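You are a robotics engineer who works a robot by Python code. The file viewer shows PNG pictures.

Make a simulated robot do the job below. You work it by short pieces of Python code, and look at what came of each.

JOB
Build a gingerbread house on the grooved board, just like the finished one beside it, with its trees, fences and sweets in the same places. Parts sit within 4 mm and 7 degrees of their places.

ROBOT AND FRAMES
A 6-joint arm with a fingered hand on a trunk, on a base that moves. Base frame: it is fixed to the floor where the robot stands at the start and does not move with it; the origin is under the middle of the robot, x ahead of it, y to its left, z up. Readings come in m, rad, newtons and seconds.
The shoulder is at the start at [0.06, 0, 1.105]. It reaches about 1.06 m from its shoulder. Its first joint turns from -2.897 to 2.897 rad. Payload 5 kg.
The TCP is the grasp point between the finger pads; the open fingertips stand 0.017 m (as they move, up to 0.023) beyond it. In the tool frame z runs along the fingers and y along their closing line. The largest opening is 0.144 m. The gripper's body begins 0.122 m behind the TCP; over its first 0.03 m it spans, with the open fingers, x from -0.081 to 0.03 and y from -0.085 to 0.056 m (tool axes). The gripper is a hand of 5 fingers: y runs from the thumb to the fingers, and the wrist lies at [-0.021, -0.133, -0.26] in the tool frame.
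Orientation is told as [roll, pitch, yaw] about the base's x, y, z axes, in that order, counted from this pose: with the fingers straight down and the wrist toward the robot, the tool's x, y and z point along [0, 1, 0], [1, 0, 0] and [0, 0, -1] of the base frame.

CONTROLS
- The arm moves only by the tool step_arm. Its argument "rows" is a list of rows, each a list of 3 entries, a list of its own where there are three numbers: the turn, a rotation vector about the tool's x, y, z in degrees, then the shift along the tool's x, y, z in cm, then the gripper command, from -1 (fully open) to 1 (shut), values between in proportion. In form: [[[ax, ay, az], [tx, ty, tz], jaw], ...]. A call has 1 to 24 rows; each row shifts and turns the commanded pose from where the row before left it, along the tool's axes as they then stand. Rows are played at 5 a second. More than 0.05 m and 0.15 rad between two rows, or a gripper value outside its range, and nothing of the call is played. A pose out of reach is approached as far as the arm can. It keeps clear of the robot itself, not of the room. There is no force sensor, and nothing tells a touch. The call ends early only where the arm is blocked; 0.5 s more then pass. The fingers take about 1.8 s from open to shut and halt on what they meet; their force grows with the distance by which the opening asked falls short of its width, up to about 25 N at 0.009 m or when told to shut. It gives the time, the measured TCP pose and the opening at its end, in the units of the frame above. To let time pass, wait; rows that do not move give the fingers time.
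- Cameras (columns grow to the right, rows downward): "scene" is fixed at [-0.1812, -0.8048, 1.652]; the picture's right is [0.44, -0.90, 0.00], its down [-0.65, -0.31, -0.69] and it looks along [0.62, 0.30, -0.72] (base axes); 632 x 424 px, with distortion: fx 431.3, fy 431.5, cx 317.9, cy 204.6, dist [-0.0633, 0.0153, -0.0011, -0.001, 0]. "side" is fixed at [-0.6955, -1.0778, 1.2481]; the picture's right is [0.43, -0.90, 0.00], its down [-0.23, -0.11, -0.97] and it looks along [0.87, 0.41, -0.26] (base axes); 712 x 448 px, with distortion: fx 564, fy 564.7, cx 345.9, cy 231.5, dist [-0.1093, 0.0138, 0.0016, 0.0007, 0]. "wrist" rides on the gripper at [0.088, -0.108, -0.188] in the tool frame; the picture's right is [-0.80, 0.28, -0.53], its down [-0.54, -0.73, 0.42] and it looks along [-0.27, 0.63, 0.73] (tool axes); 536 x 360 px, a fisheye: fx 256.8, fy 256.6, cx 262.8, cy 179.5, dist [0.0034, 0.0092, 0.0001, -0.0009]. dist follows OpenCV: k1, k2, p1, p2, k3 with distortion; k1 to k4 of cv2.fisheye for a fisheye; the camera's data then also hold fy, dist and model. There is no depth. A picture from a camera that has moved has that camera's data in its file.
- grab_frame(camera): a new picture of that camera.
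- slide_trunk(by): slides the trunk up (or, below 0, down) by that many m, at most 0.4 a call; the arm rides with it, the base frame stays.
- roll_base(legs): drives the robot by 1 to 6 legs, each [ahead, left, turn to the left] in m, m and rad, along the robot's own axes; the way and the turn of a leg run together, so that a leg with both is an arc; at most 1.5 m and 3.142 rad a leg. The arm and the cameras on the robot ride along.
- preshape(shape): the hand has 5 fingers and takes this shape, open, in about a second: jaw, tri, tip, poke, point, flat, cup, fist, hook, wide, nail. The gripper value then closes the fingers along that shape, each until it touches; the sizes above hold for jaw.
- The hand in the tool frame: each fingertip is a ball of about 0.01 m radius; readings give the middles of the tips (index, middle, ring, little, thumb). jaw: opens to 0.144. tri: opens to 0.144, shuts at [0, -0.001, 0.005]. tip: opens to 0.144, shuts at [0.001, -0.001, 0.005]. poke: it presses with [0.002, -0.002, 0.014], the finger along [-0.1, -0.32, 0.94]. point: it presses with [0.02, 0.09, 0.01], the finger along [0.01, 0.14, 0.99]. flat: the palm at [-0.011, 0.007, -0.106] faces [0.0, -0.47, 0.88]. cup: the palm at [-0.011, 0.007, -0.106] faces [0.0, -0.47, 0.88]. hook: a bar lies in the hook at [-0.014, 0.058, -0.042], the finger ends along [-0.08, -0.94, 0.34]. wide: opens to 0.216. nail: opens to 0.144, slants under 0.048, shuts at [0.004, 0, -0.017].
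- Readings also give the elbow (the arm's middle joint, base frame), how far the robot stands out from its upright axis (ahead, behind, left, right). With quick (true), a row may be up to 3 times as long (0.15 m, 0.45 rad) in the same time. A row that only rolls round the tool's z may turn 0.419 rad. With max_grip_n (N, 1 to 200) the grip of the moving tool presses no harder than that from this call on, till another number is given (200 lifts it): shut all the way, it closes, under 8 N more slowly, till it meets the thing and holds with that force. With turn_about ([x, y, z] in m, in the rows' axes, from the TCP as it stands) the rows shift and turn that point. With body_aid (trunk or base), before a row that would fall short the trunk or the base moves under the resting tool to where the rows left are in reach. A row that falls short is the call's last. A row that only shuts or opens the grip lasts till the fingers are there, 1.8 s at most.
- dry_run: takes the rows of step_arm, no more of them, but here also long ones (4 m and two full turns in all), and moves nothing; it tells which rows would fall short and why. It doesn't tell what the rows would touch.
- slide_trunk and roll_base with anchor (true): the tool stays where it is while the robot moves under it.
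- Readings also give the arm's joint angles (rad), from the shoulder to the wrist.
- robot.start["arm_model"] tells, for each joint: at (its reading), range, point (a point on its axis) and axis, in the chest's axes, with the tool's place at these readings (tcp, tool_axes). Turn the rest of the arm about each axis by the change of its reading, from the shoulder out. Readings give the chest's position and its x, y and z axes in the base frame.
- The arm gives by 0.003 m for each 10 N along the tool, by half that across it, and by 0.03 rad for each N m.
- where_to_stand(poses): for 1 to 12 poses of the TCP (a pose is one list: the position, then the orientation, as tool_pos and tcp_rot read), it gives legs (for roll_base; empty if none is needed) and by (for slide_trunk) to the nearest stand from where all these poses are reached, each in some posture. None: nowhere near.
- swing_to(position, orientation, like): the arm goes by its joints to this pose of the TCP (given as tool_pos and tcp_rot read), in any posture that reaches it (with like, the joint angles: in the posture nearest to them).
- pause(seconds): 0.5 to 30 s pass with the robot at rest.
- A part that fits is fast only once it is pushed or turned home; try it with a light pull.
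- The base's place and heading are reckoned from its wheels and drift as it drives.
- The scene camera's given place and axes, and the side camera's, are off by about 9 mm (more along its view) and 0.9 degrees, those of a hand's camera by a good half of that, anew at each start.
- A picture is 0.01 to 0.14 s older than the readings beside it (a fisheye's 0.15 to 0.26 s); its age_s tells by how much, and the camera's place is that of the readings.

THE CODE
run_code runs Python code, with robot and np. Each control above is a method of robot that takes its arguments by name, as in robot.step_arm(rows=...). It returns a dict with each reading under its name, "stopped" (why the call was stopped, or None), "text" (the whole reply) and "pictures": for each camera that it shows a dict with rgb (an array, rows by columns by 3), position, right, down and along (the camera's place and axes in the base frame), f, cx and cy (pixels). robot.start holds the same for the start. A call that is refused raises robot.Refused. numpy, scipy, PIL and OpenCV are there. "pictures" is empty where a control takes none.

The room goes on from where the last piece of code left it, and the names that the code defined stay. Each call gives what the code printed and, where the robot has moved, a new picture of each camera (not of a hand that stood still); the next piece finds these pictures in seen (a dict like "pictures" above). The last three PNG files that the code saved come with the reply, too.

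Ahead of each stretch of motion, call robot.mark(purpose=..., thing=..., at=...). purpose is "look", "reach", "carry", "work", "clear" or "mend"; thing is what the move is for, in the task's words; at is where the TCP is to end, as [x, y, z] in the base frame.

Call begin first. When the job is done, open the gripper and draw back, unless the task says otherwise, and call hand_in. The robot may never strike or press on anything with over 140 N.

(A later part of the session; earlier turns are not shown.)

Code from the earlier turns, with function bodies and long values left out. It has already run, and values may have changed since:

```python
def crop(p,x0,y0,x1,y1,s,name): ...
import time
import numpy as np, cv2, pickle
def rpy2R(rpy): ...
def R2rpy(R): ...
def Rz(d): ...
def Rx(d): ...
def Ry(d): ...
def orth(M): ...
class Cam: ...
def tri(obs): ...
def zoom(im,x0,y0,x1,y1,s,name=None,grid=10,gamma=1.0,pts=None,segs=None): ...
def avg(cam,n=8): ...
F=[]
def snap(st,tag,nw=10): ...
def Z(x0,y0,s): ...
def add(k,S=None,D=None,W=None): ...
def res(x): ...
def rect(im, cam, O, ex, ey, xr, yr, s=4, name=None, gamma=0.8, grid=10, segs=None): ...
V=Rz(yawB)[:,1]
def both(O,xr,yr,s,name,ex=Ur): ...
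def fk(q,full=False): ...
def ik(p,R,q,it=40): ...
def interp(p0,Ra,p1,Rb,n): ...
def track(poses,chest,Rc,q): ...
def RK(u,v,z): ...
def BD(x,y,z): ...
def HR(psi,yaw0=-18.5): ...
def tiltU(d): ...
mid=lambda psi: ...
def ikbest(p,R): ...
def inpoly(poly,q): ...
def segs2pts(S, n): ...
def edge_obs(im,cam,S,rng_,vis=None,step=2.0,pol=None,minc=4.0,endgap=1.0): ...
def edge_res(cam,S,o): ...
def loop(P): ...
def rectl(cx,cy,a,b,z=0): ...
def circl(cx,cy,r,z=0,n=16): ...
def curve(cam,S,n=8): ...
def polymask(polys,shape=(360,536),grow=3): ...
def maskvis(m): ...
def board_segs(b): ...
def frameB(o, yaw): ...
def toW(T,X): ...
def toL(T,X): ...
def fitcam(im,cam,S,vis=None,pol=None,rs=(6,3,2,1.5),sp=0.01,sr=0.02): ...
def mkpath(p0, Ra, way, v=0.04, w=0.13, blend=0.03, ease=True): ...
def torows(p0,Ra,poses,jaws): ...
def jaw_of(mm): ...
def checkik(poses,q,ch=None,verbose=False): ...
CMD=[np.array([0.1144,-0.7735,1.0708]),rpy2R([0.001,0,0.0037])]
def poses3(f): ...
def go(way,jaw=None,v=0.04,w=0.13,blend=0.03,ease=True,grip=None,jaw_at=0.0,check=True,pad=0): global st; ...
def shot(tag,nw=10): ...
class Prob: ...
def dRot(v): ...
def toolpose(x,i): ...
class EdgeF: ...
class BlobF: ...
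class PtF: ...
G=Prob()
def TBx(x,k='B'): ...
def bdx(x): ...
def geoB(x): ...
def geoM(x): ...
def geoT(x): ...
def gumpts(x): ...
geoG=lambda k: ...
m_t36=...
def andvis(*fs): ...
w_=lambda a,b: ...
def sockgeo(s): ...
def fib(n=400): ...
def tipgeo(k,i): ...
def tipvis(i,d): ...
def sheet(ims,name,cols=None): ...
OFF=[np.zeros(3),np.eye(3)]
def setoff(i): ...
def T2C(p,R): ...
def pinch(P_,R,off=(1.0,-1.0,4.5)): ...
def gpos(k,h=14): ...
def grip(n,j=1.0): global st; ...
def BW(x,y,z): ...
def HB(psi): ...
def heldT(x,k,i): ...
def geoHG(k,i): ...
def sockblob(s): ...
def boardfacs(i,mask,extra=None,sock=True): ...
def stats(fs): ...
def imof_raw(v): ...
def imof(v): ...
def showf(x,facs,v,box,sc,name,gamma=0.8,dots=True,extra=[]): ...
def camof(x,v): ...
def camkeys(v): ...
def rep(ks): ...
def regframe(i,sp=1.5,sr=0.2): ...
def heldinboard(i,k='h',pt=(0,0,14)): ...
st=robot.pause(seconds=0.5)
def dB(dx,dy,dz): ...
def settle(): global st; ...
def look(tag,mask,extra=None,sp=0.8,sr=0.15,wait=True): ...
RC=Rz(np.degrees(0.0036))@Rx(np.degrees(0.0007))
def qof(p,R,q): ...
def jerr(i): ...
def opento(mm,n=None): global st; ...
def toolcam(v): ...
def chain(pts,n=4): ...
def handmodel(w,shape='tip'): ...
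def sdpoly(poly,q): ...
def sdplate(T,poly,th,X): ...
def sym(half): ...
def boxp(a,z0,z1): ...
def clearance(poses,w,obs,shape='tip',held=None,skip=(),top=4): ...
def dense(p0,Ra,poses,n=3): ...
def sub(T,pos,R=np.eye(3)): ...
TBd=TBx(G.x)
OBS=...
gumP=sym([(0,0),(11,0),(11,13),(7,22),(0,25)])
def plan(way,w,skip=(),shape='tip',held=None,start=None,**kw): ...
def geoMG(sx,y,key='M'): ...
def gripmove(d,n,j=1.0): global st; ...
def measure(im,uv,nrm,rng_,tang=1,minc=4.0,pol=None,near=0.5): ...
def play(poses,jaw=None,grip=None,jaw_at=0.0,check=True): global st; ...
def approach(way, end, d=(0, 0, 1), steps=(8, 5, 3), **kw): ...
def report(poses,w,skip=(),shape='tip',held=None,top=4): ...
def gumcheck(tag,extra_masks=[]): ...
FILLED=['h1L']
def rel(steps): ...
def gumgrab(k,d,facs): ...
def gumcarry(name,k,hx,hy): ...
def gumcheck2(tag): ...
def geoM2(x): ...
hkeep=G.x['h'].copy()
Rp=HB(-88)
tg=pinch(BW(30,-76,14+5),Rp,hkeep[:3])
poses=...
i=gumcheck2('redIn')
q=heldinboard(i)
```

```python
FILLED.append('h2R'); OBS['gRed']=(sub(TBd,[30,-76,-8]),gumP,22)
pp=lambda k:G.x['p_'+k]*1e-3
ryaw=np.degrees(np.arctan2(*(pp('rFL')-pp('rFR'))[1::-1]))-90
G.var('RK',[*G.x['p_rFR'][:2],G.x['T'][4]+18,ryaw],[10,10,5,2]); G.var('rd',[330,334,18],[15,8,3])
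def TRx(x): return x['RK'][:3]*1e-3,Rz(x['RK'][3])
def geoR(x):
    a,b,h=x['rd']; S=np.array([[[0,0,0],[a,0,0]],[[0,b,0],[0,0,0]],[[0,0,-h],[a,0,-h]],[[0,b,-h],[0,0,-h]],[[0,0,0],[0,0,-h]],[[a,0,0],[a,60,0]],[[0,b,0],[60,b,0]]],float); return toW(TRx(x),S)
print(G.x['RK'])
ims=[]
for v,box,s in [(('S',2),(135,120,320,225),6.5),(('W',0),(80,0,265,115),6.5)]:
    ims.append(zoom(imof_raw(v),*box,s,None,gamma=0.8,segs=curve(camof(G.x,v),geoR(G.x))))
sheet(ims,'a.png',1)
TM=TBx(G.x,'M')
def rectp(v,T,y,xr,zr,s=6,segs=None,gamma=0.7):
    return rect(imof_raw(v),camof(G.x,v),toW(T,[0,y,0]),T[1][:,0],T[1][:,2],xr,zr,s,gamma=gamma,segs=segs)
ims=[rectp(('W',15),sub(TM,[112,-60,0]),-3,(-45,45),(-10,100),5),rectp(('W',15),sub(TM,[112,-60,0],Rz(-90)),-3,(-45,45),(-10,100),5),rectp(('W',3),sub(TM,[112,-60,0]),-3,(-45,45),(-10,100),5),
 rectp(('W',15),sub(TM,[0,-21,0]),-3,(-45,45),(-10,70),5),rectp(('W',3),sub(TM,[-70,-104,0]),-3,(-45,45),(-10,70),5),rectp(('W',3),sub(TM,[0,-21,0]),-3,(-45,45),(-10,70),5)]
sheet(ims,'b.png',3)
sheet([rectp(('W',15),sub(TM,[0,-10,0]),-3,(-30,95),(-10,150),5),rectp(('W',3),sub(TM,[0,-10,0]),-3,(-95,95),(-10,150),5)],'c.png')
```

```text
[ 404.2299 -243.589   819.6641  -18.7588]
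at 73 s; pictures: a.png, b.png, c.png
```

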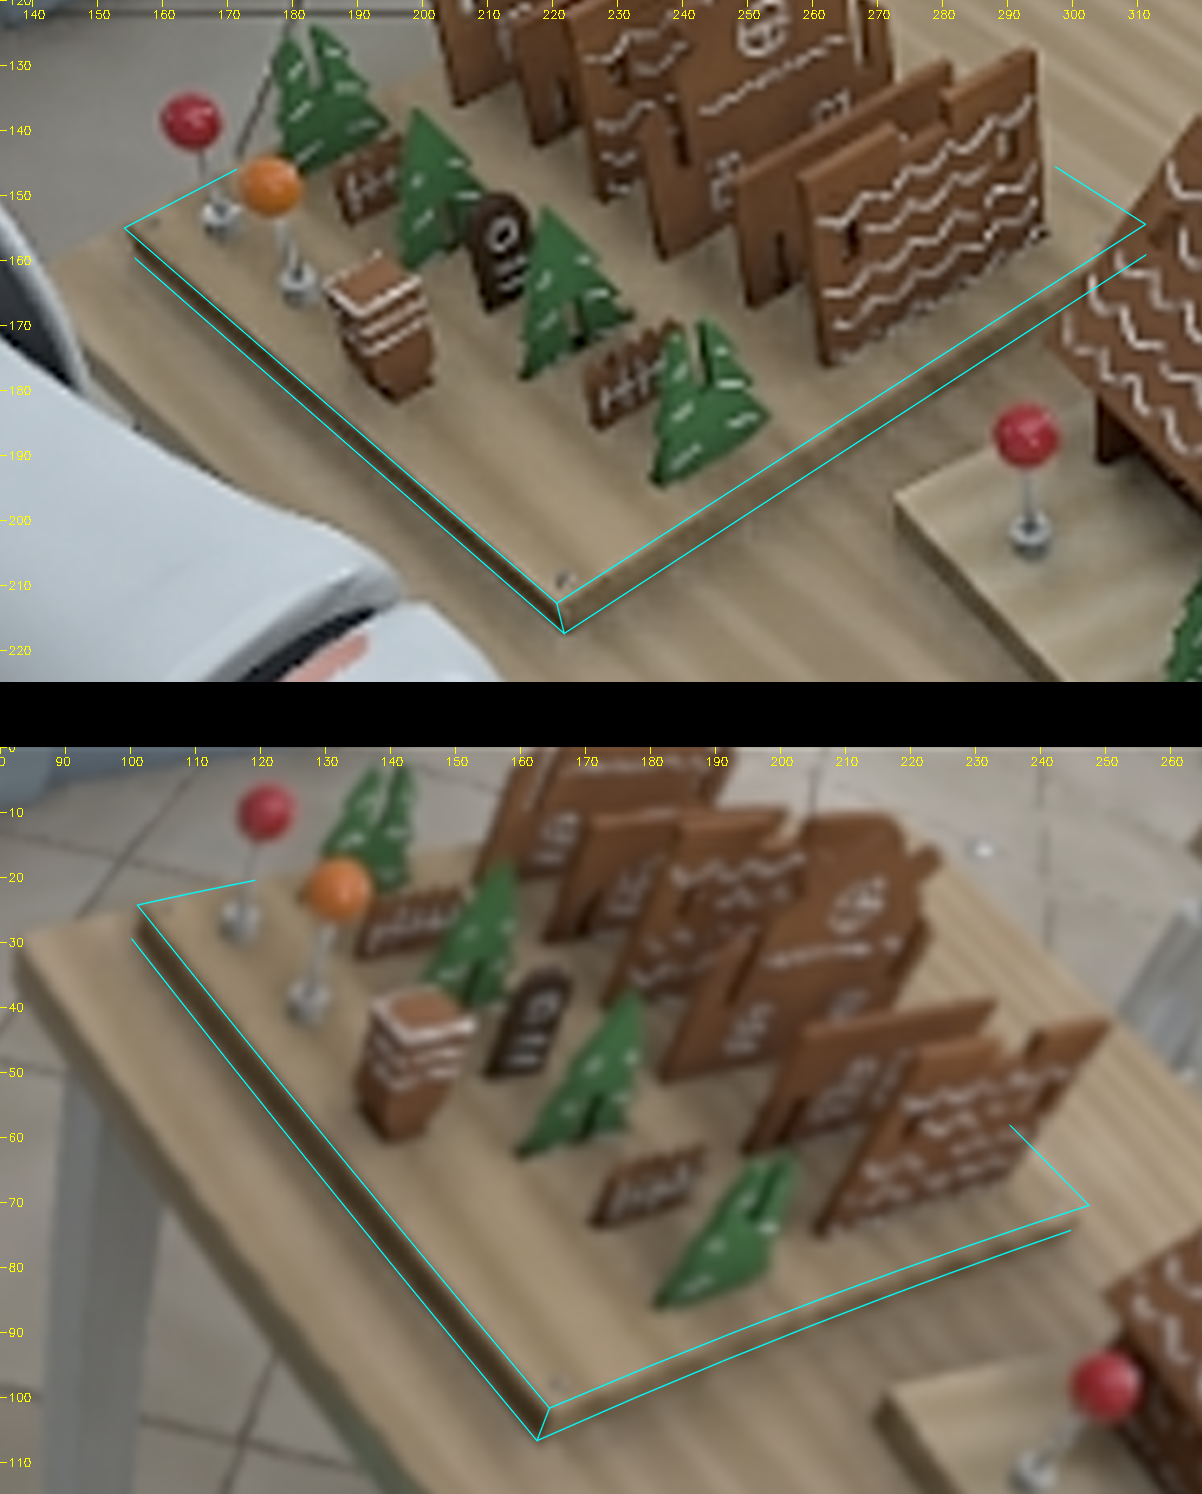

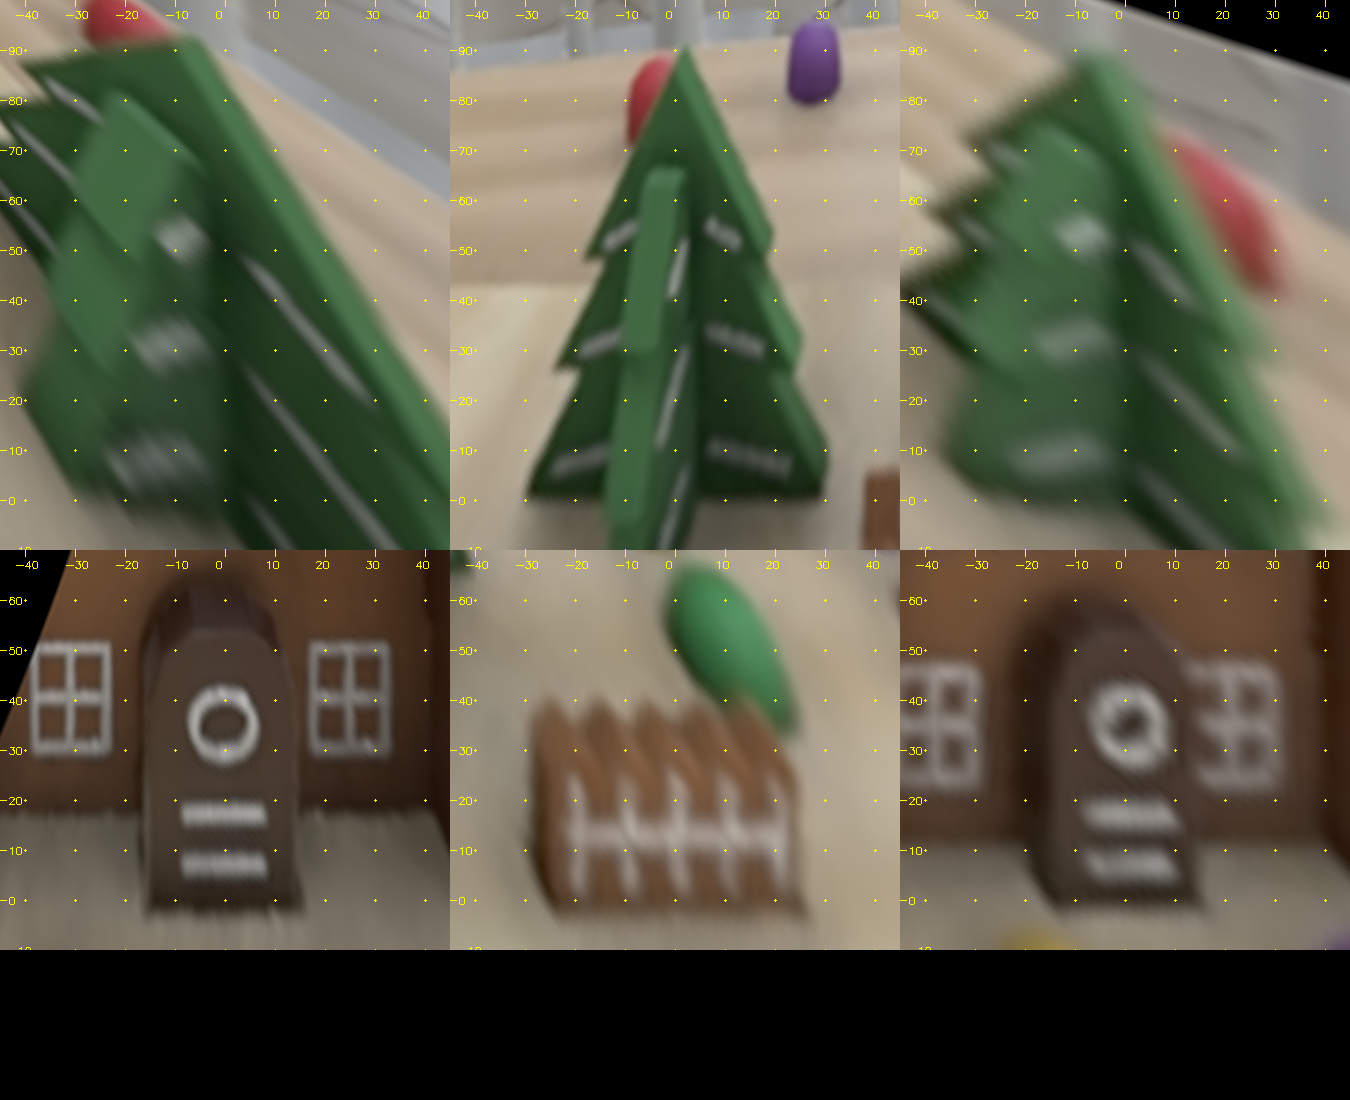

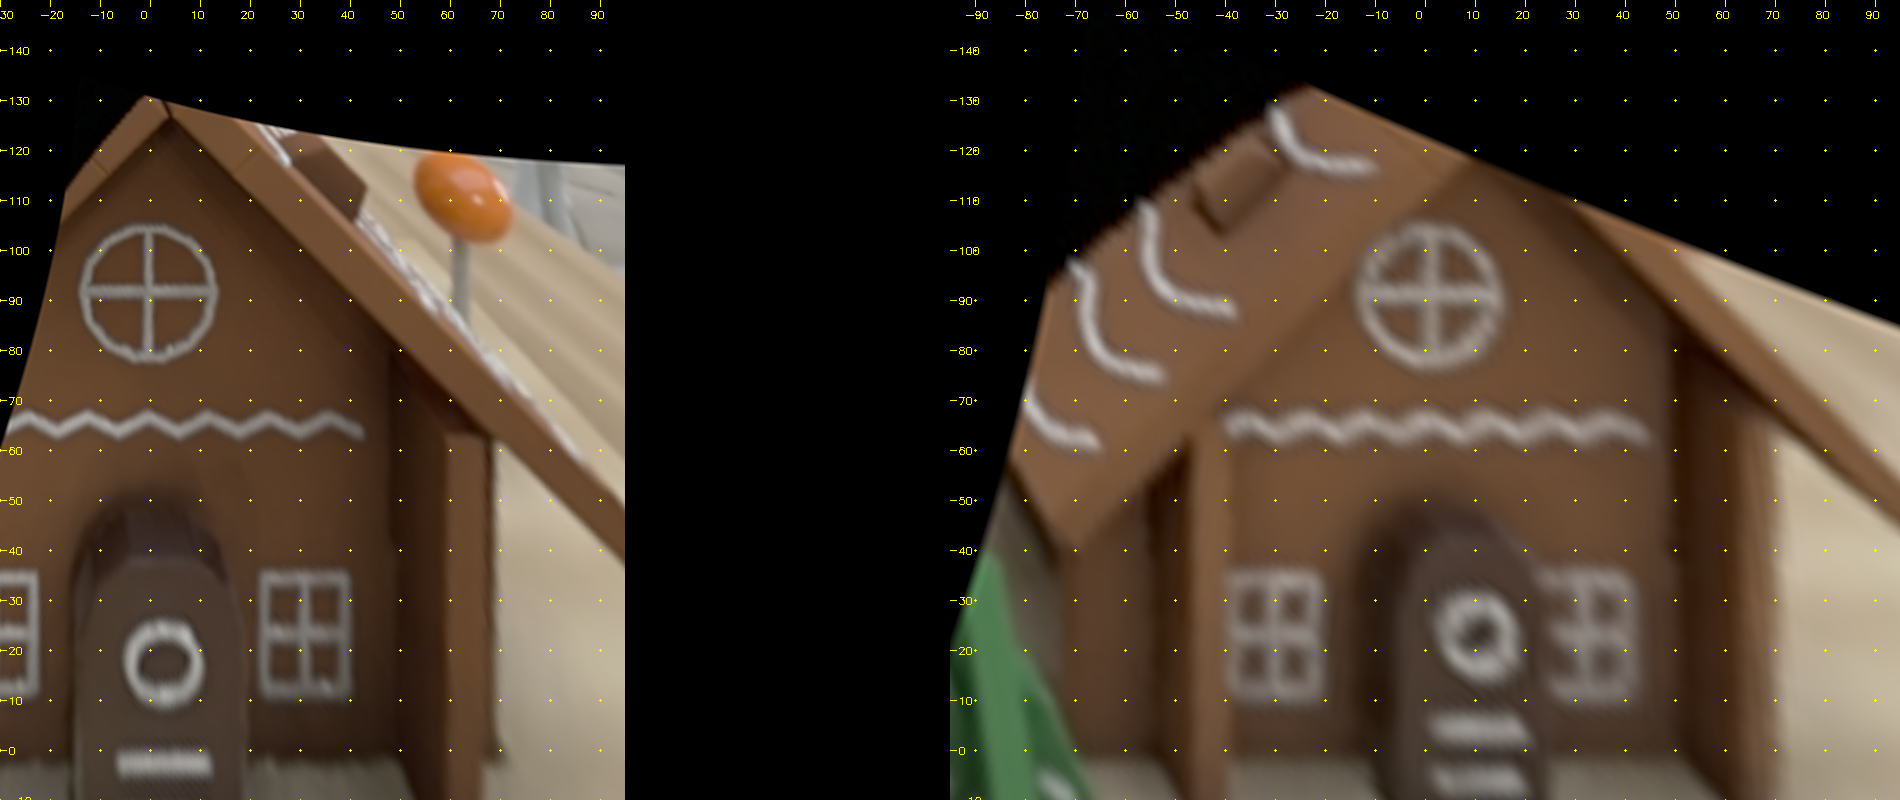

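```python
lib5=r'''
SHP={
'tree':dict(b=30,x1=19,z1=26,o1=24,x2=14,z2=48,o2=18,H=89,top=67,sw=4.3,sl=35,tab=20,d=10,su=35),
'fence':dict(a=25,z1=26,z2=31,d=10),
'door':dict(a=15,z1=39,H=54,d=10),
'gable':dict(a=70,H=135,xs=53,sw=4.3,sl=38,s0=32.5,s1=50.5,t0=35,t1=48,th=13,d=10,k=1.0),
'wall':dict(a=64,H=77,xs=45,sw=4.3,sl=38),
'roof':dict(a=64,H=110,na=13.5,nd=15,hx=45,hw=4.3,s0=32,s1=51)}
def shp(x,k): return dict(zip(SHP[k],x['s_'+k]))
def outline(x,kind):
    if kind in('treeLo','treeUp'):
        s=shp(x,'tree'); mid=[(s['b'],0),(s['x1'],s['z1']),(s['o1'],s['z1']),(s['x2'],s['z2']),(s['o2'],s['z2'])]
        if kind=='treeUp': return [sym([(s['sw'],s['su']),(s['sw'],0)]+mid+[(0,s['H'])])]
        xt=s['o2']*(s['H']-s['top'])/(s['H']-s['z2'])
        return [sym([(s['tab'],-s['d']),(s['tab'],0)]+mid+[(xt,s['top']),(s['sw'],s['top']),(s['sw'],s['sl'])])]
    s=shp(x,kind)
    if kind=='fence': a=s['a']; return [sym([(a,-s['d']),(a,s['z1']),(a*.8,s['z2']),(a*.6,s['z1']),(a*.4,s['z2']),(a*.2,s['z1']),(0,s['z2'])])]
    if kind=='door': return [sym([(s['a'],-s['d'])]+[(s['a']*np.cos(t),s['z1']+(s['H']-s['z1'])*np.sin(t)) for t in np.radians([0,22.5,45,67.5])]+[(0,s['H'])])]
    if kind=='gable':
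        k=s['k'];e=np.array([1,-k])/np.hypot(1,k);n=np.array([k,1])/np.hypot(1,k);A=np.array([0,s['H']]);zz=lambda u:(u,s['H']-k*u);xo,xi=s['xs']+s['sw'],s['xs']-s['sw']
        return [sym([(s['a'],-s['d']),zz(s['a']),zz(xo),(xo,s['sl']),(xi,s['sl']),zz(xi),A+e*s['s1'],A+e*s['t1']+n*s['th'],A+e*s['t0']+n*s['th'],A+e*s['s0'],(0,s['H'])])]
    if kind=='wall':
        xo,xi=s['xs']+s['sw'],s['xs']-s['sw']; return [sym([(xi,0),(xi,s['sl']),(xo,s['sl']),(xo,0),(s['a'],0),(s['a'],s['H'])])]
    if kind=='roof':
        H=s['H']; o=[sym([(s['a'],0),(s['a'],H),(s['na'],H),(s['na'],H-s['nd'])])]
        for g in(-1,1): o.append((boxp(s['hw'],H-s['s1'],H-s['s0'])+[g*s['hx'],0])[::-1])
        return o
def skey(kind): return 's_tree' if kind.startswith('tree') else 's_'+kind
HELDR=np.diag([-1,1,-1.])   # part axes in tool axes when held upright, iced face (-y) at the thumb
def partT(x,state):
    # state: (parent, var, R0, frame index)
    par,k,R_,i=state
    if par=='rack': T=TRx(x)
    elif par=='board': T=TBx(x)
    elif par=='model': T=TBx(x,'M')
    else: T=toolpose(x,i)
    v=x[k]; return T[0]+T[1]@v[:3]*1e-3, T[1]@R_@dRot(v[3:])
def statekeys(state): return [state[1]]+{'rack':['RK'],'board':['B'],'model':['M','B']}.get(state[0],['w%s'%state[3]])
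def plate_edges(loops,th,Cl):
    # returns selection: (loop, edge index, face sign, crease flag)
    sf=-1 if Cl[1]<0 else 1; sel=[]
    for li,P_ in enumerate(loops):
        Q=np.roll(P_,-1,0)
        for j,(a,b) in enumerate(zip(P_,Q)):
            n=np.array([b[1]-a[1],a[0]-b[0]]); facing=n@(Cl[[0,2]]-a)>0
            if facing: sel.append((li,j,-sf,0)); sel.append((li,j,sf,1))
            else: sel.append((li,j,sf,0))
            a0=P_[j-1]; n0=np.array([a[1]-a0[1],a0[0]-a[0]]); f0_=n0@(Cl[[0,2]]-a)>0
            convex=(a[0]-a0[0])*(b[1]-a[1])-(a[1]-a0[1])*(b[0]-a[0])>0
            if convex and f0_!=facing: sel.append((li,j,0,0))
    return sel
def segs_of(loops,th,sel):
    S=np.zeros((len(sel),2,3))
    for m,(li,j,sf,cr) in enumerate(sel):
        P_=loops[li];a=P_[j];b=P_[(j+1)%len(P_)]
        if sf==0: S[m]=[[a[0],-th/2,a[1]],[a[0],th/2,a[1]]]
        else: S[m]=[[a[0],sf*th/2,a[1]],[b[0],sf*th/2,b[1]]]
    return S
def hidden_by(T,loops,th,C,X,margin,eps=1.0):
    c=toL(T,C);q=toL(T,X);d=c-q;L=np.linalg.norm(d,axis=1);h=np.zeros(len(X),bool)
    for y in np.linspace(-th/2,th/2,3 if th<10 else 9):
        with np.errstate(all='ignore'): t=(y-q[:,1])/d[:,1]
        k=np.where((t*L>eps)&(t<1))[0]
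        if len(k)==0: continue
        p=(q[k]+d[k]*t[k,None])[:,[0,2]]; sd=sdpoly(loops[0],p)
        for hl in loops[1:]: sd=np.maximum(sd,-sdpoly(hl,p))
        h[k]|=sd<margin
    return h
def hidden_hand(p,R,w,shape,C,X,margin=2.0,own=False):
    Hm,lab=handmodel(w,shape)
    if own: Hm=Hm[np.isin(lab,['thumb','index','middle','ring','little'])]
    c=p+(Hm[:,:3]*1e-3)@R.T; r=(Hm[:,3]+margin)*1e-3
    d=X-C;L=np.linalg.norm(d,axis=1);d=d/L[:,None];t=d@(c-C).T
    d2=((c-C)**2).sum(1)[None]-t**2
    return ((d2<r**2)&(t>0)&(t<L[:,None]+r*0.3)).any(1)
BODY=polymask([np.array([(337,118),(350,108),(375,110),(420,132),(536,207),(536,360),(450,360),(402,257),(316,293),(298,292),(284,275),(286,248),(293,228),(305,200),(335,180)])],grow=2)
def scene_vis(v,world,selfname=None,extra=None,floor=None):
    f=F[v[1]]
    def vis(X,uv,idx):
        x=G.x;C=camof(x,v).C; ok=np.ones(len(X),bool)
        for k,(kind,state) in world.items():
            if state[0]=='tool': state=state[:3]+(v[1],)
            T=partT(x,state); lp,th=(outline(x,kind),x['th'][0]) if isinstance(kind,str) else kind
            if k==selfname: ok&=~hidden_by(T,lp,th,C,X,-0.5,1.5)
            else: ok&=~hidden_by(T,lp,th,C,X,1.5*np.linalg.norm(T[0]-C)/0.25 if v[0]=='W' else 3.5)
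        p,R=toolpose(x,v[1]); ok&=~hidden_hand(p,R,f.get('w',f['st']['width']*1e3),f['st']['shape'],C,X,2.5 if v[0]=='W' else 5,v[0]=='W')
        if v[0]=='W': ok&=maskvis(BODY)(X,uv,idx)
        if floor is not None: ok&=X[:,2]>floor
        if extra is not None: ok&=extra(X,uv,idx)
        return ok
    return vis
class PartF(EdgeF):
    def __init__(s,v,name,world,extra=None,crease=True,floor=None,gain=0.3):
        kind,state=world[name]
        if state[0]=='tool': state=state[:3]+(v[1],)
        s.kind,s.state,s.world,s.extra,s.crease,s.floor=kind,state,dict(world),extra,crease,floor
        EdgeF.__init__(s,v,[],s.geo_,None,sig=0.35,gain=gain,minc=5,step=1.5,name=name)
        s.keys=list(dict.fromkeys(s.keys+statekeys(state)+[skey(kind),'th']))
    def geo_(s,x): return toW(partT(x,s.state),segs_of(outline(x,s.kind),x['th'][0],s.sel))
    def select(s,x):
        cam=camof(x,s.v);T=partT(x,s.state);lp=outline(x,s.kind);th=x['th'][0]
        sel=plate_edges(lp,th,toL(T,cam.C)); S=toW(T,segs_of(lp,th,sel)); keep=[]
        for m,e in enumerate(sel):
            if e[3]:
                a,b=cam.proj(S[m]);c=cam.proj(S[m-1].mean(0));t=(b-a)/(np.linalg.norm(b-a)+1e-9)
                if not s.crease or abs(t[0]*(c-a)[1]-t[1]*(c-a)[0])<3.5: continue
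            keep.append(e)
        s.sel=keep
    def update(s,x,r):
        s.select(x); cam=camof(x,s.v); S=s.geo_(x); fl=s.floor
        if fl is None and s.state[0]!='tool': fl=(x['RK'][2] if s.state[0]=='rack' else x['B'][2])*1e-3+0.002
        L=np.linalg.norm(cam.proj(S[:,0])-cam.proj(S[:,1]),axis=1); uv0=cam.proj(S[:,0]); uv1=cam.proj(S[:,1])
        base=scene_vis(s.v,s.world,s.name,s.extra,fl)
        vis=lambda X,uv,idx:base(X,uv,idx)&(np.minimum(np.linalg.norm(uv-uv0[idx],axis=1),np.linalg.norm(uv-uv1[idx],axis=1))>1.2)
        s.o=edge_obs(imof(s.v),cam,S,r,vis,minc=s.minc,step=s.step)
        cr=np.array([e[3] for e in s.sel])[s.o['idx']]; s.o['w']=s.o['w']*np.where(cr,0.6,1)
    def draw(s,x):
        if not hasattr(s,'o'): s.update(x,1.5)
        return curve(camof(x,s.v),s.geo_(x),4),s.o['uv']
'''
open('lib5.py','w').write(lib5); exec(lib5)
for k,d in SHP.items(): G.var('s_'+k,list(d.values()),[0.03 if n=='k' else 0.4 if n in('sw','hw') else 2.0 for n in d])
G.var('th',[6.0],0.4)
RF=[EdgeF(v,['RK','rd'],geoR,vis,name='rack',sig=0.4,gain=0.15) for v,vis in [(('S',2),lambda X,uv,idx:(idx<5)&(uv[:,0]<294)&(idx!=2)),(('W',0),lambda X,uv,idx:(idx<6)&(idx!=2)),(('D',0),lambda X,uv,idx:(idx<5)&(uv[:,0]<288)&(idx!=2))]]
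G.solve(RF,free=['RK','rd'],rs=(2,1.5)); rep(['RK','rd']); stats(RF)
TR=TRx(G.x)
for k in ['lolR','lolO','T2tip','T3tip','roof2TR','roof2BL','roof2TL','G1tip','G1win','G2win','W2BL','W1BL','W2TR','T4BL','T3BL','chim']: print(k,np.round(toL(TR,pp(k)),1))
```

```text
RK [ 403.42 -245.36  819.32  -19.18] [0.54 0.55 0.5  0.11]
rd [321.91 334.    18.62] [2.61 8.   0.52]
[(('S', 2), 'rack', 132, 0.14), (('W', 0), 'rack', 156, 0.15), (('D', 0), 'rack', 98, 0.14)]
lolR [ 30.1 299.5  62.9]
lolO [ 31.1 234.9  62.9]
T2tip [ 96.5 216.3  78.9]
T3tip [ 96.2 120.4  79.2]
roof2TR [294.3  33.9 100.7]
roof2BL [165.4  31.7   1.8]
roof2TL [168.7  35.5  99.4]
G1tip [228.3 302.5 137.3]
G1win [229.4 301.5  92.6]
G2win [229.9 139.1  92.2]
W2BL [164.8  82.3   5.1]
W1BL [165.2 242.3   5.4]
W2TR [291.9  87.5  67.7]
T4BL [67.9 24.9  2. ]
T3BL [ 68.8 120.4  -0.4]
chim [ 30.9 159.3  54.3]
at 73 s; pictures: none, as the robot has not moved
```

```python
I3=np.eye(3); WORLD={}
def addrack(name,kind,u,v,z):
    G.var('r_'+name,[u,v,z,0,0,0],[2,2.5,1.5,1.5,0.4,0.7]); WORLD[name]=(kind,('rack','r_'+name,I3,None))
for n,k,v,z in [('T4','treeLo',26,0),('F2','fence',73.5,0),('T3','treeUp',121.5,-10),('door','door',169,0),('T2','treeUp',217,-10),('F1','fence',265,0),('T1','treeLo',312,0)]: addrack(n,k,96.5,v,z)
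for n,k,v,z in [('R2','roof',34.5,-10),('W2','wall',88,-10),('G2','gable',142,0),('R1','roof',196,-10),('W1','wall',250,-10),('G1','gable',304,0)]: addrack(n,k,230,v,z)
for n,u,v in (('lolR',30,299.5),('lolO',30.5,235)):
    G.var('r_'+n,[u,v,62.5,0,0,0],[2,2,2,1e-6,1e-6,1e-6]); WORLD[n]=(([sym([(8,-62),(8,-50),(3,-50),(3,-12),(12,-6),(12,6),(5,12)])],18),('rack','r_'+n,I3,None))
G.var('r_chim',[30,160,0,0,0,0],[2,2,1,1e-6,1e-6,2]); WORLD['chim']=(([boxp(16,0,55)],32),('rack','r_chim',I3,None))
G.var('m_house',[0,35,0,0,0,0],1e-6); WORLD['mhouse']=(([sym([(70,0),(70,55),(82,62),(45,122),(0,146)])],130),('model','m_house',I3,None))
G.var('m_lol',[-120,55,66,0,0,0],1e-6); WORLD['mlol']=(WORLD['lolR'][0],('model','m_lol',I3,None))
plates=[k for k in WORLD if isinstance(WORLD[k][0],str)]
for n in plates:
    print(n,end=' ')
PF=[PartF(v,n,WORLD) for v in [('S',2),('D',0),('W',0)] for n in plates]
t0=time.time()
G.solve(PF,free=['r_'+n for n in plates],rs=(2,1.5),it=2); print(time.time()-t0)
rep(['r_'+n for n in plates])
showf(G.x,PF,('S',2),(165,80,305,205),9,'a.png',dots=False); showf(G.x,PF,('D',0),(185,175,325,260),9,'b.png',dots=False); showf(G.x,PF,('W',0),(120,0,260,95),9,'c.png',dots=False)
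```

```text
T4 F2 T3 door T2 F1 T1 R2 W2 G2 R1 W1 G1 2.197162389755249
r_T4 [97.26 26.05  1.35  0.23 -0.02 -0.08] [0.71 0.92 0.96 0.86 0.38 0.67]
r_F2 [96.3  72.77 -0.    0.07 -0.   -0.15] [1.15 1.29 1.5  1.46 0.4  0.66]
r_T3 [ 97.46 121.81  -9.44  -0.01  -0.03  -0.08] [0.73 1.04 0.87 0.82 0.37 0.67]
r_door [ 97.08 168.27   0.    -0.06  -0.    -0.03] [1.08 1.38 1.5  1.36 0.4  0.68]
r_T2 [ 97.34 217.36  -9.06  -0.08   0.01   0.06] [0.86 1.36 0.99 1.01 0.37 0.68]
r_F1 [ 97.06 264.4   -0.     0.02   0.     0.02] [1.2  1.95 1.5  1.49 0.4  0.7 ]
r_T1 [ 97.32 312.45   1.59  -0.06   0.01   0.  ] [0.85 1.52 1.03 1.23 0.38 0.69]
r_R2 [229.78  34.85  -7.98  -0.07   0.05  -0.27] [0.66 0.79 0.48 0.48 0.29 0.22]
r_W2 [231.9   88.9   -9.58  -1.33   0.02   0.22] [0.87 1.15 0.89 0.98 0.35 0.46]
r_G2 [229.62 142.49   0.79  -0.3    0.14   0.19] [0.76 0.95 0.67 0.6  0.36 0.3 ]
r_R1 [232.13 198.67 -10.3   -0.15   0.11   0.37] [0.97 1.41 0.82 0.82 0.35 0.52]
r_W1 [231.79 251.2  -10.28  -1.09  -0.05   0.3 ] [0.95 1.41 0.88 1.09 0.36 0.55]
r_G1 [229.33 303.19   1.18  -0.51   0.04   0.28] [0.83 1.24 0.83 0.75 0.35 0.39]
at 73 s; pictures: a.png, b.png, c.png
```

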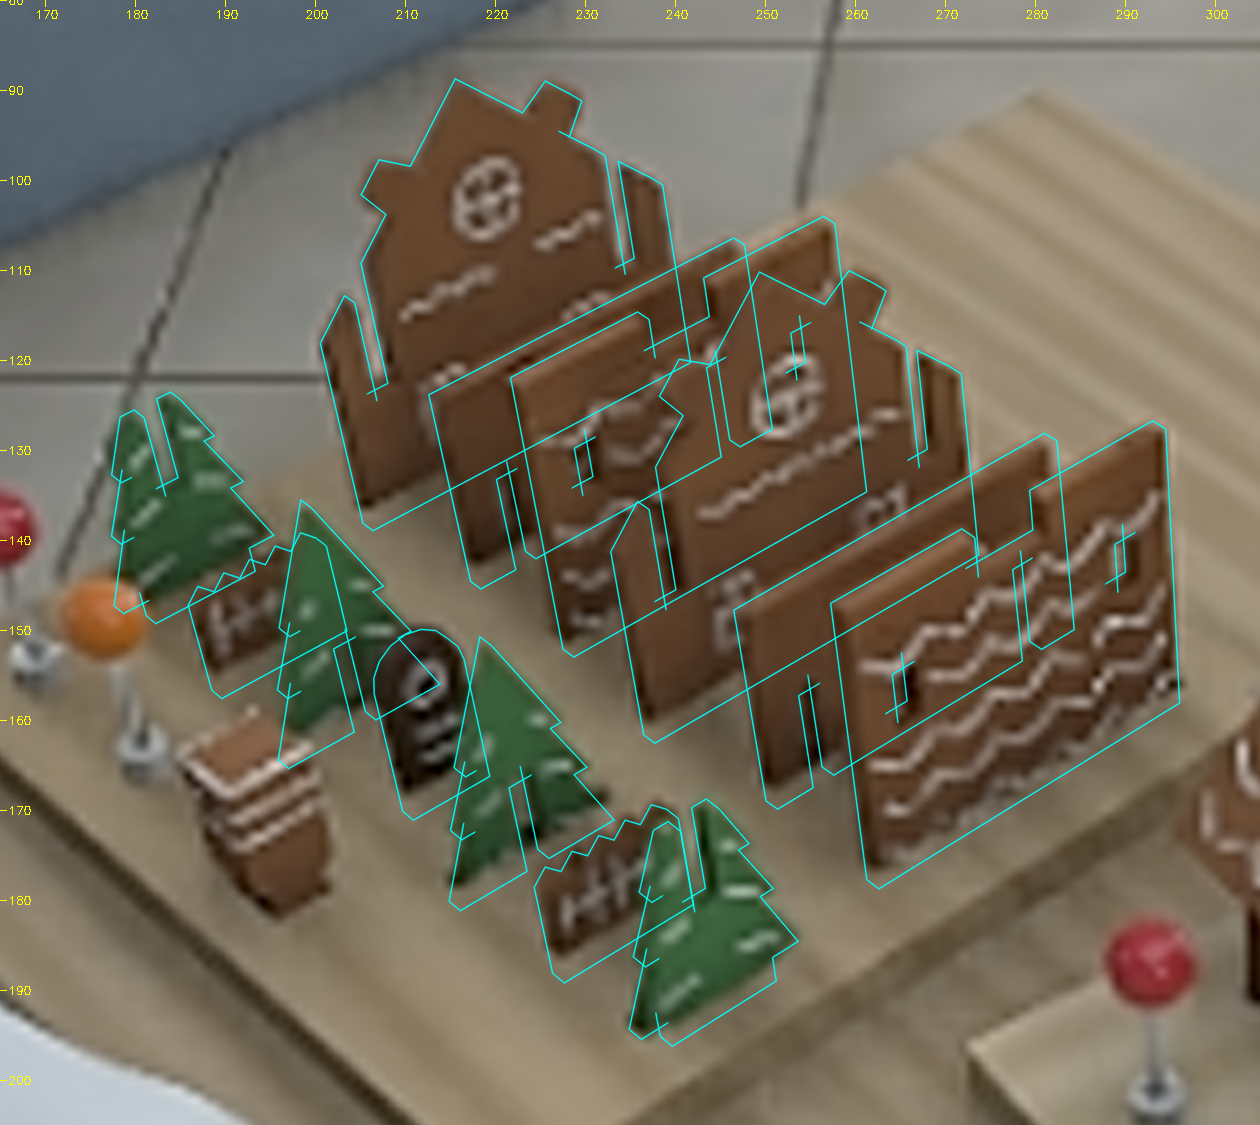

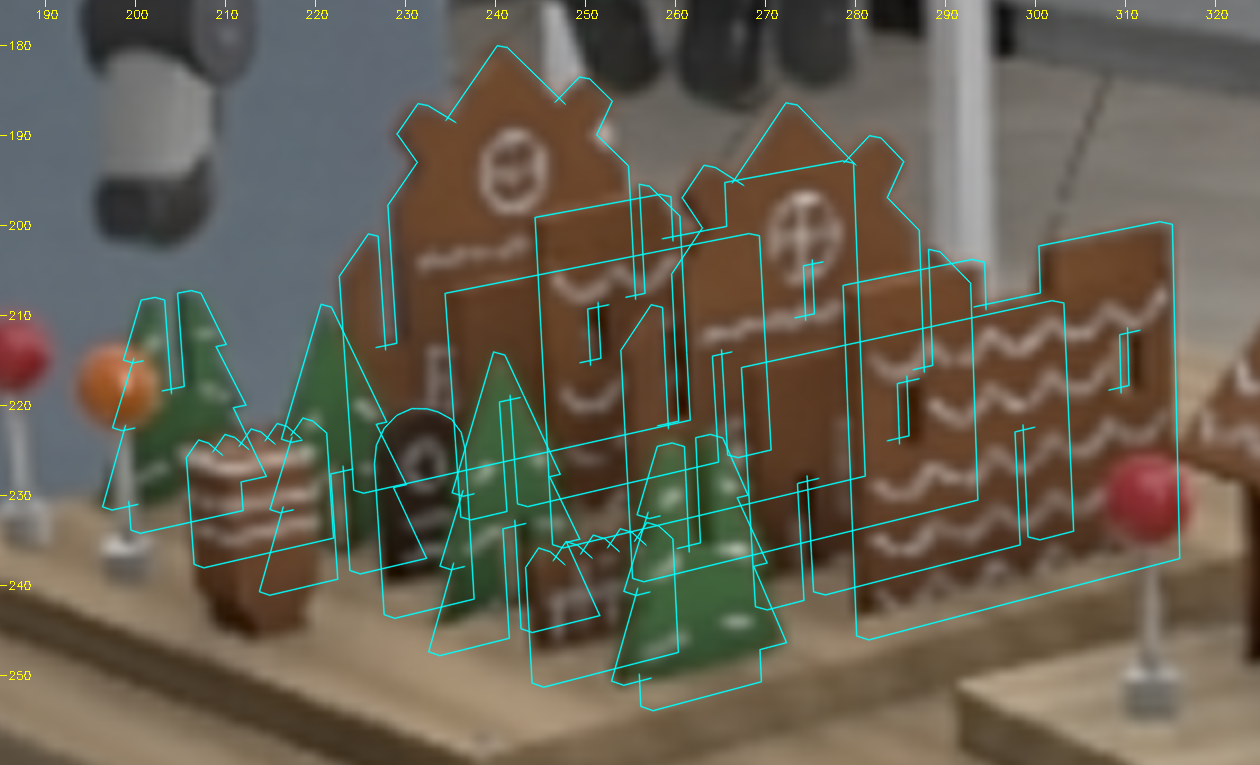

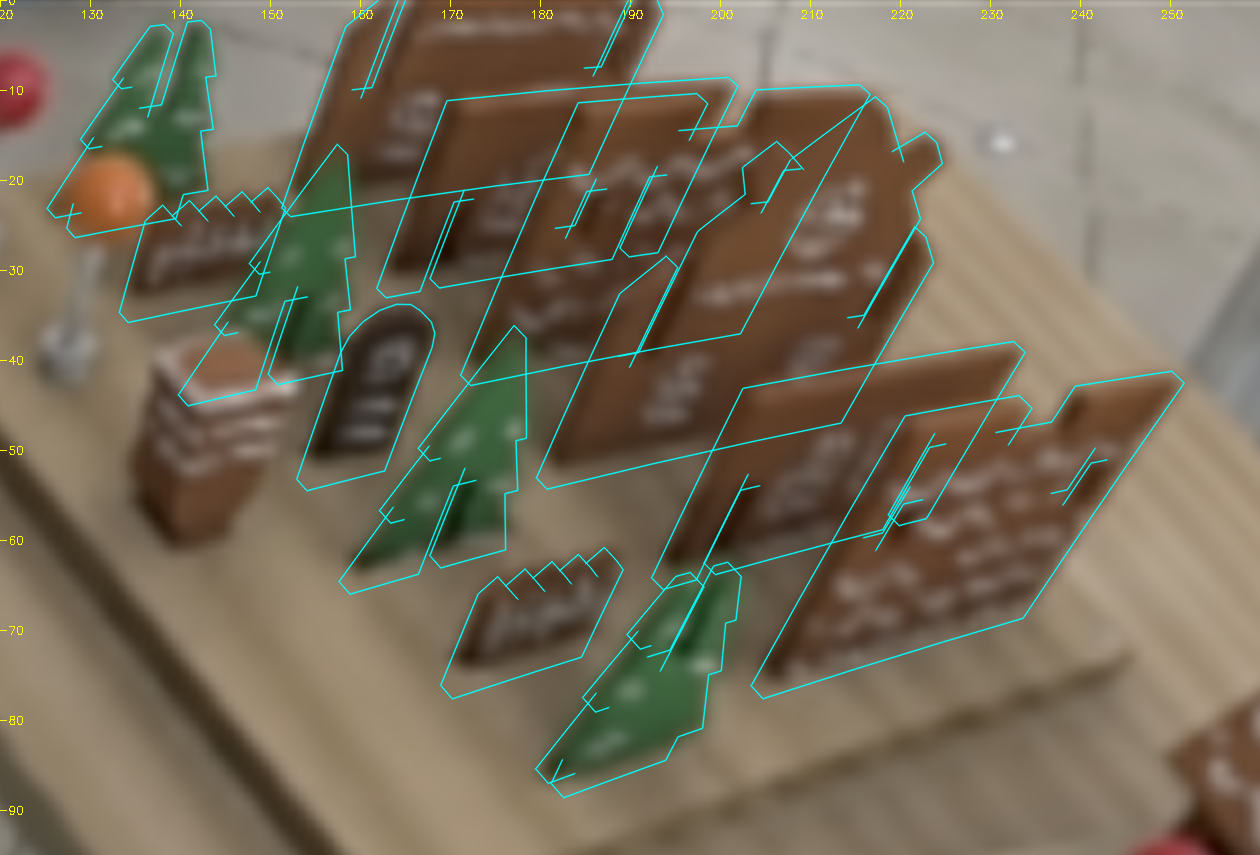

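```python
STATIC={k:v for k,v in OBS.items()}
STATIC['rack']=((toW(TRx(G.x),[160,167,0]),TRx(G.x)[1]),boxp(161,-18,0),334)
def obstacles(world):
    o_=dict(STATIC)
    for k,(kind,state) in world.items():
        if state[0] in('tool','model'): continue
        lp,th=(outline(G.x,kind),6.0) if isinstance(kind,str) else kind
        o_[k]=(partT(G.x,state),lp[0],th)
    return o_
PINCH=np.array([1.0,-0.8,5.0])
def graspR(Rpart,phi,flip=False): return Rpart@(Rz(180) if flip else I3)@HELDR.T@Ry(-phi)
def grasp(T,px,pz,phi,flip=False,off=PINCH):
    R=graspR(T[1],phi,flip); return toW(T,[px,0,pz])-R@np.array(off)*1e-3,R
TBd=TBx(G.x)
def roofpose(s,flip=False):
    # part frame of a roof lying on side s (-1 left, +1 right), iced face (-y) outward
    H=shp(G.x,'roof')['H']; A=np.array([0,35,shp(G.x,'gable')['H']]); e=np.array([s,0,-1])/2**.5; n=np.array([s,0,1])/2**.5
    z=-e; y=-n*(-1 if flip else 1); return A+e*H+n*3, np.stack([np.cross(y,z),y,z],1)
TGT={'T4':([-112,-60,0],I3),'T3':([-112,-60,0],Rz(-90)),'F2':([70,-104,0],I3),'T1':([112,-60,0],I3),'T2':([112,-60,0],Rz(-90)),'door':([0,-21,0],I3),'F1':([-70,-104,0],I3),
 'G2':([0,80,0],I3),'G1':([0,-10,0],I3),'W1':([-53,35,0],Rz(-90)),'W2':([53,35,0],Rz(-90)),'R1':roofpose(-1),'R2':roofpose(1,True)}
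def simulate(order,wopen=18):
    W=dict(WORLD); chest=np.array(st['chest position'])
    for n,px,pz,phi,shape in order:
        kind,state=W[n]; T=partT(G.x,state); g=grasp(T,px,pz,phi); o_=obstacles(W)
        a=clearance([g],wopen,o_,shape,skip=(n,),top=2); own=[c for c in [clearance([g],40,{n:o_[n]},shape,top=1)]][0]
        s1=ikbest(RC.T@(g[0]-chest),RC.T@g[1])[1]
        pos,R_=TGT[n]; G.var('t_'+n,np.r_[pos,0,0,0]); W[n]=(kind,('board','t_'+n,R_,None)); T=partT(G.x,W[n][1]); g=grasp(T,px,pz,phi)
        b=clearance([g],wopen,obstacles(W),shape,skip=(n,),top=2); s2=ikbest(RC.T@(g[0]-chest),RC.T@g[1])[1]
        print('%5s phi %3d pick %.3f'%(n,phi,s1),[c[:3] for c in a],'own',own[0][:3:2],'| place %.3f'%s2,[c[:3] for c in b])
for phi in (0,12,25):
    simulate([('T4',0,52,phi,'tip'),('T3',0,64,phi,'tip'),('F2',0,18,phi,'tip'),('T1',0,52,phi,'tip'),('T2',0,64,phi,'tip'),('door',0,42,phi,'tip'),('F1',0,18,phi,'tip'),
      ('G2',0,117,phi,'tri'),('G1',0,117,phi,'tri'),('W1',0,66,phi,'tri'),('W2',0,66,phi,'tri'),('R1',0,86,phi,'tip'),('R2',0,86,phi,'tip')]); print()
```

```text
T4 phi   0 pick 0.132 [(8.0, 'R2', 'little'), (22.8, 'F2', 'index')] own (16.0, 'thumb') | place 0.103 [(41.0, 'board', 'thumb'), (60.5, 'table', 'thumb')]
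   T3 phi   0 pick 0.121 [(10.6, 'door', 'index'), (12.3, 'G2', 'little')] own (15.7, 'thumb') | place 0.108 [(-3.9, 'T4', 'thumb'), (53.0, 'board', 'thumb')]
   F2 phi   0 pick 0.123 [(6.0, 'W2', 'little'), (7.0, 'rack', 'thumb')] own (15.7, 'thumb') | place 0.113 [(7.0, 'board', 'index'), (21.8, 'gRed', 'index')]
   T1 phi   0 pick 0.100 [(20.8, 'G1', 'little'), (23.8, 'F1', 'thumb')] own (16.0, 'thumb') | place 0.104 [(27.0, 'F2', 'thumb'), (41.0, 'board', 'thumb')]
   T2 phi   0 pick 0.109 [(13.2, 'door', 'thumb'), (21.8, 'R1', 'little')] own (15.7, 'thumb') | place 0.089 [(-3.9, 'T1', 'thumb'), (41.3, 'F2', 'thumb')]
 door phi   0 pick 0.113 [(0.1, 'R1', 'little'), (26.9, 'G2', 'little')] own (15.7, 'thumb') | place 0.109 [(24.9, 'gPur', 'thumb'), (25.6, 'gYel', 'thumb')]
   F1 phi   0 pick 0.098 [(7.0, 'G1', 'little'), (7.0, 'rack', 'thumb')] own (15.7, 'thumb') | place 0.110 [(7.0, 'board', 'index'), (10.4, 'T4', 'index')]
   G2 phi   0 pick 0.102 [(27.8, 'R1', 'middle'), (48.2, 'W2', 'thumb')] own (15.7, 'thumb') | place 0.103 [(90.3, 'door', 'thumb'), (106.0, 'board', 'thumb')]
   G1 phi   0 pick 0.079 [(48.7, 'W1', 'thumb'), (71.6, 'R1', 'thumb')] own (15.7, 'thumb') | place 0.114 [(42.3, 'G2', 'index'), (52.2, 'door', 'thumb')]
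   W1 phi   0 pick 0.093 [(3.0, 'R1', 'thumb'), (44.3, 'rack', 'index')] own (15.7, 'thumb') | place 0.108 [(-3.8, 'G1', 'ring'), (20.7, 'G2', 'index')]
   W2 phi   0 pick 0.109 [(5.0, 'R2', 'thumb'), (44.9, 'rack', 'middle')] own (15.7, 'thumb') | place 0.099 [(11.1, 'G1', 'ring'), (23.0, 'G2', 'thumb')]
   R1 phi   0 pick 0.099 [(64.7, 'rack', 'index'), (82.4, 'table', 'index')] own (15.7, 'thumb') | place 0.075 [(10.7, 'G1', 'ring'), (27.3, 'G2', 'index')]
   R2 phi   0 pick 0.112 [(54.1, 'mhouse', 'thumb'), (67.0, 'rack', 'index')] own (15.7, 'thumb') | place 0.128 [(-13.0, 'R1', 'thumb'), (27.3, 'G1', 'ring')]

   T4 phi  12 pick 0.109 [(22.8, 'F2', 'index'), (23.8, 'R2', 'little')] own (16.0, 'thumb') | place 0.073 [(41.0, 'board', 'index'), (60.5, 'table', 'index')]
   T3 phi  12 pick 0.094 [(10.5, 'door', 'index'), (25.2, 'F2', 'thumb')] own (15.7, 'thumb') | place 0.128 [(-3.9, 'T4', 'thumb'), (53.0, 'board', 'index')]
   F2 phi  12 pick 0.095 [(7.1, 'rack', 'index'), (23.8, 'W2', 'little')] own (15.7, 'thumb') | place 0.097 [(7.0, 'board', 'index'), (22.1, 'gRed', 'index')]
   T1 phi  12 pick 0.076 [(23.8, 'F1', 'thumb'), (38.0, 'G1', 'little')] own (16.0, 'thumb') | place 0.100 [(27.0, 'F2', 'thumb'), (41.0, 'board', 'index')]
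   T2 phi  12 pick 0.082 [(13.1, 'door', 'thumb'), (23.8, 'F1', 'index')] own (15.7, 'thumb') | place 0.102 [(-3.9, 'T1', 'thumb'), (41.4, 'F2', 'thumb')]
 door phi  12 pick 0.085 [(17.7, 'R1', 'little'), (31.0, 'rack', 'index')] own (15.7, 'thumb') | place 0.083 [(25.0, 'gPur', 'thumb'), (25.7, 'gYel', 'thumb')]
   F1 phi  12 pick 0.070 [(7.0, 'rack', 'index'), (21.4, 'G1', 'little')] own (15.7, 'thumb') | place 0.080 [(3.1, 'T4', 'index'), (4.2, 'T3', 'index')]
   G2 phi  12 pick 0.107 [(26.8, 'R1', 'index'), (48.2, 'W2', 'thumb')] own (15.7, 'thumb') | place 0.093 [(90.3, 'door', 'thumb'), (104.4, 'board', 'index')]
   G1 phi  12 pick 0.091 [(48.8, 'W1', 'thumb'), (70.9, 'R1', 'thumb')] own (15.7, 'thumb') | place 0.098 [(42.4, 'G2', 'middle'), (52.3, 'door', 'thumb')]
   W1 phi  12 pick 0.094 [(-2.3, 'R1', 'thumb'), (42.7, 'rack', 'index')] own (15.7, 'thumb') | place 0.112 [(6.6, 'G2', 'index'), (10.0, 'G1', 'ring')]
   W2 phi  12 pick 0.108 [(-1.1, 'R2', 'thumb'), (43.3, 'rack', 'index')] own (15.7, 'thumb') | place 0.101 [(6.7, 'G2', 'thumb'), (15.8, 'G1', 'middle')]
   R1 phi  12 pick 0.100 [(64.7, 'rack', 'index'), (82.5, 'table', 'index')] own (15.7, 'thumb') | place 0.054 [(18.1, 'G2', 'index'), (21.2, 'G1', 'ring')]
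   R2 phi  12 pick 0.115 [(57.4, 'mhouse', 'thumb'), (67.0, 'rack', 'index')] own (15.7, 'thumb') | place 0.129 [(-13.4, 'R1', 'thumb'), (18.9, 'G2', 'thumb')]

   T4 phi  25 pick 0.082 [(22.9, 'F2', 'index'), (42.5, 'rack', 'thumb')] own (16.0, 'thumb') | place 0.039 [(41.1, 'board', 'index'), (60.6, 'table', 'index')]
   T3 phi  25 pick 0.061 [(10.2, 'door', 'index'), (25.3, 'F2', 'thumb')] own (15.7, 'thumb') | place 0.127 [(-3.8, 'T4', 'thumb'), (53.1, 'board', 'index')]
   F2 phi  25 pick 0.065 [(7.2, 'rack', 'index'), (24.9, 'table', 'index')] own (15.7, 'thumb') | place 0.065 [(7.1, 'board', 'index'), (19.8, 'gRed', 'index')]
   T1 phi  25 pick 0.041 [(23.9, 'F1', 'thumb'), (34.1, 'lolR', 'thumb')] own (16.0, 'thumb') | place 0.070 [(27.1, 'F2', 'thumb'), (41.1, 'board', 'index')]
   T2 phi  25 pick 0.046 [(13.0, 'door', 'thumb'), (23.9, 'F1', 'index')] own (15.7, 'thumb') | place 0.102 [(-3.8, 'T1', 'thumb'), (41.5, 'F2', 'thumb')]
 door phi  25 pick 0.050 [(25.3, 'lolO', 'index'), (30.6, 'chim', 'thumb')] own (15.7, 'thumb') | place 0.048 [(25.1, 'gPur', 'thumb'), (25.7, 'gYel', 'thumb')]
   F1 phi  25 pick 0.033 [(7.1, 'rack', 'index'), (10.5, 'lolR', 'index')] own (15.7, 'thumb') | place 0.047 [(-10.9, 'T3', 'index'), (-7.3, 'T4', 'index')]
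   G2 phi  25 pick 0.087 [(25.6, 'R1', 'index'), (48.3, 'W2', 'thumb')] own (15.7, 'thumb') | place 0.062 [(90.4, 'door', 'thumb'), (102.8, 'board', 'index')]
   G1 phi  25 pick 0.078 [(48.9, 'W1', 'thumb'), (69.8, 'R1', 'thumb')] own (15.7, 'thumb') | place 0.064 [(42.3, 'G2', 'middle'), (52.4, 'door', 'thumb')]
   W1 phi  25 pick 0.065 [(-4.5, 'R1', 'thumb'), (41.1, 'rack', 'index')] own (15.7, 'thumb') | place 0.105 [(-8.7, 'G2', 'index'), (16.5, 'G1', 'middle')]
   W2 phi  25 pick 0.082 [(-3.2, 'R2', 'thumb'), (41.7, 'rack', 'index')] own (15.7, 'thumb') | place 0.092 [(-11.4, 'G2', 'thumb'), (17.2, 'G1', 'middle')]
   R1 phi  25 pick 0.073 [(64.8, 'rack', 'index'), (82.6, 'table', 'index')] own (15.7, 'thumb') | place 0.024 [(6.8, 'G2', 'index'), (31.9, 'G1', 'index')]
   R2 phi  25 pick 0.094 [(60.2, 'mhouse', 'thumb'), (67.1, 'rack', 'index')] own (15.7, 'thumb') | place 0.119 [(-14.7, 'R1', 'thumb'), (7.2, 'G2', 'thumb')]
at 73 s; pictures: none, as the robot has not moved
```

```python
OBS=obstacles(WORLD)
OFF[0]=np.array([0,0.0003,0.0008]); OFF[1]=np.eye(3)
T=partT(G.x,WORLD['T4'][1]); g=grasp(T,0,52,5)
way=[(CMD[0]+[0,0,0.07],CMD[1]),(np.array([0.36,-0.62,1.01]),HB(-25)),(np.array([0.43,-0.42,1.02]),HB(40)@Ry(-3)),T2C(g[0]+[0,0,0.07],g[1])]
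poses=mkpath(CMD[0],CMD[1],way,v=0.045,w=0.145); report(poses,28,('board','gRed','gPur','gGrn','gYel','table'))
rows=torows(CMD[0],CMD[1],poses,[jaw_of(20)]*len(poses))
print(robot.dry_run(rows=rows[:24])['text'])
```

```text
25 rows err 0.0 smin 0.072 step 0.19 q [ 0.18 -0.11  0.    2.03  0.33  1.33 -2.1 ] [(47.2, 'T4', 'thumb', 74), (62.3, 'R2', 'index', 73), (71.0, 'T3', 'index', 74), (82.8, 'F2', 'index', 74)]
would fall short: row 10, 11, 12, 13 (row 10: the arm would meet the robot's body; short by 0.005 m and 0.017 rad; another posture of the arm reaches the last pose; with body_aid the robot looks for a place from which the rows are in reach)
fingertips at the last pose, as now bent (base frame): [[0.511, -0.237, 0.945], [0.505, -0.269, 1.019], [0.524, -0.281, 1.033], [0.538, -0.288, 1.043], [0.492, -0.285, 0.947]]
at 73 s; pictures: scene, wrist, side
```

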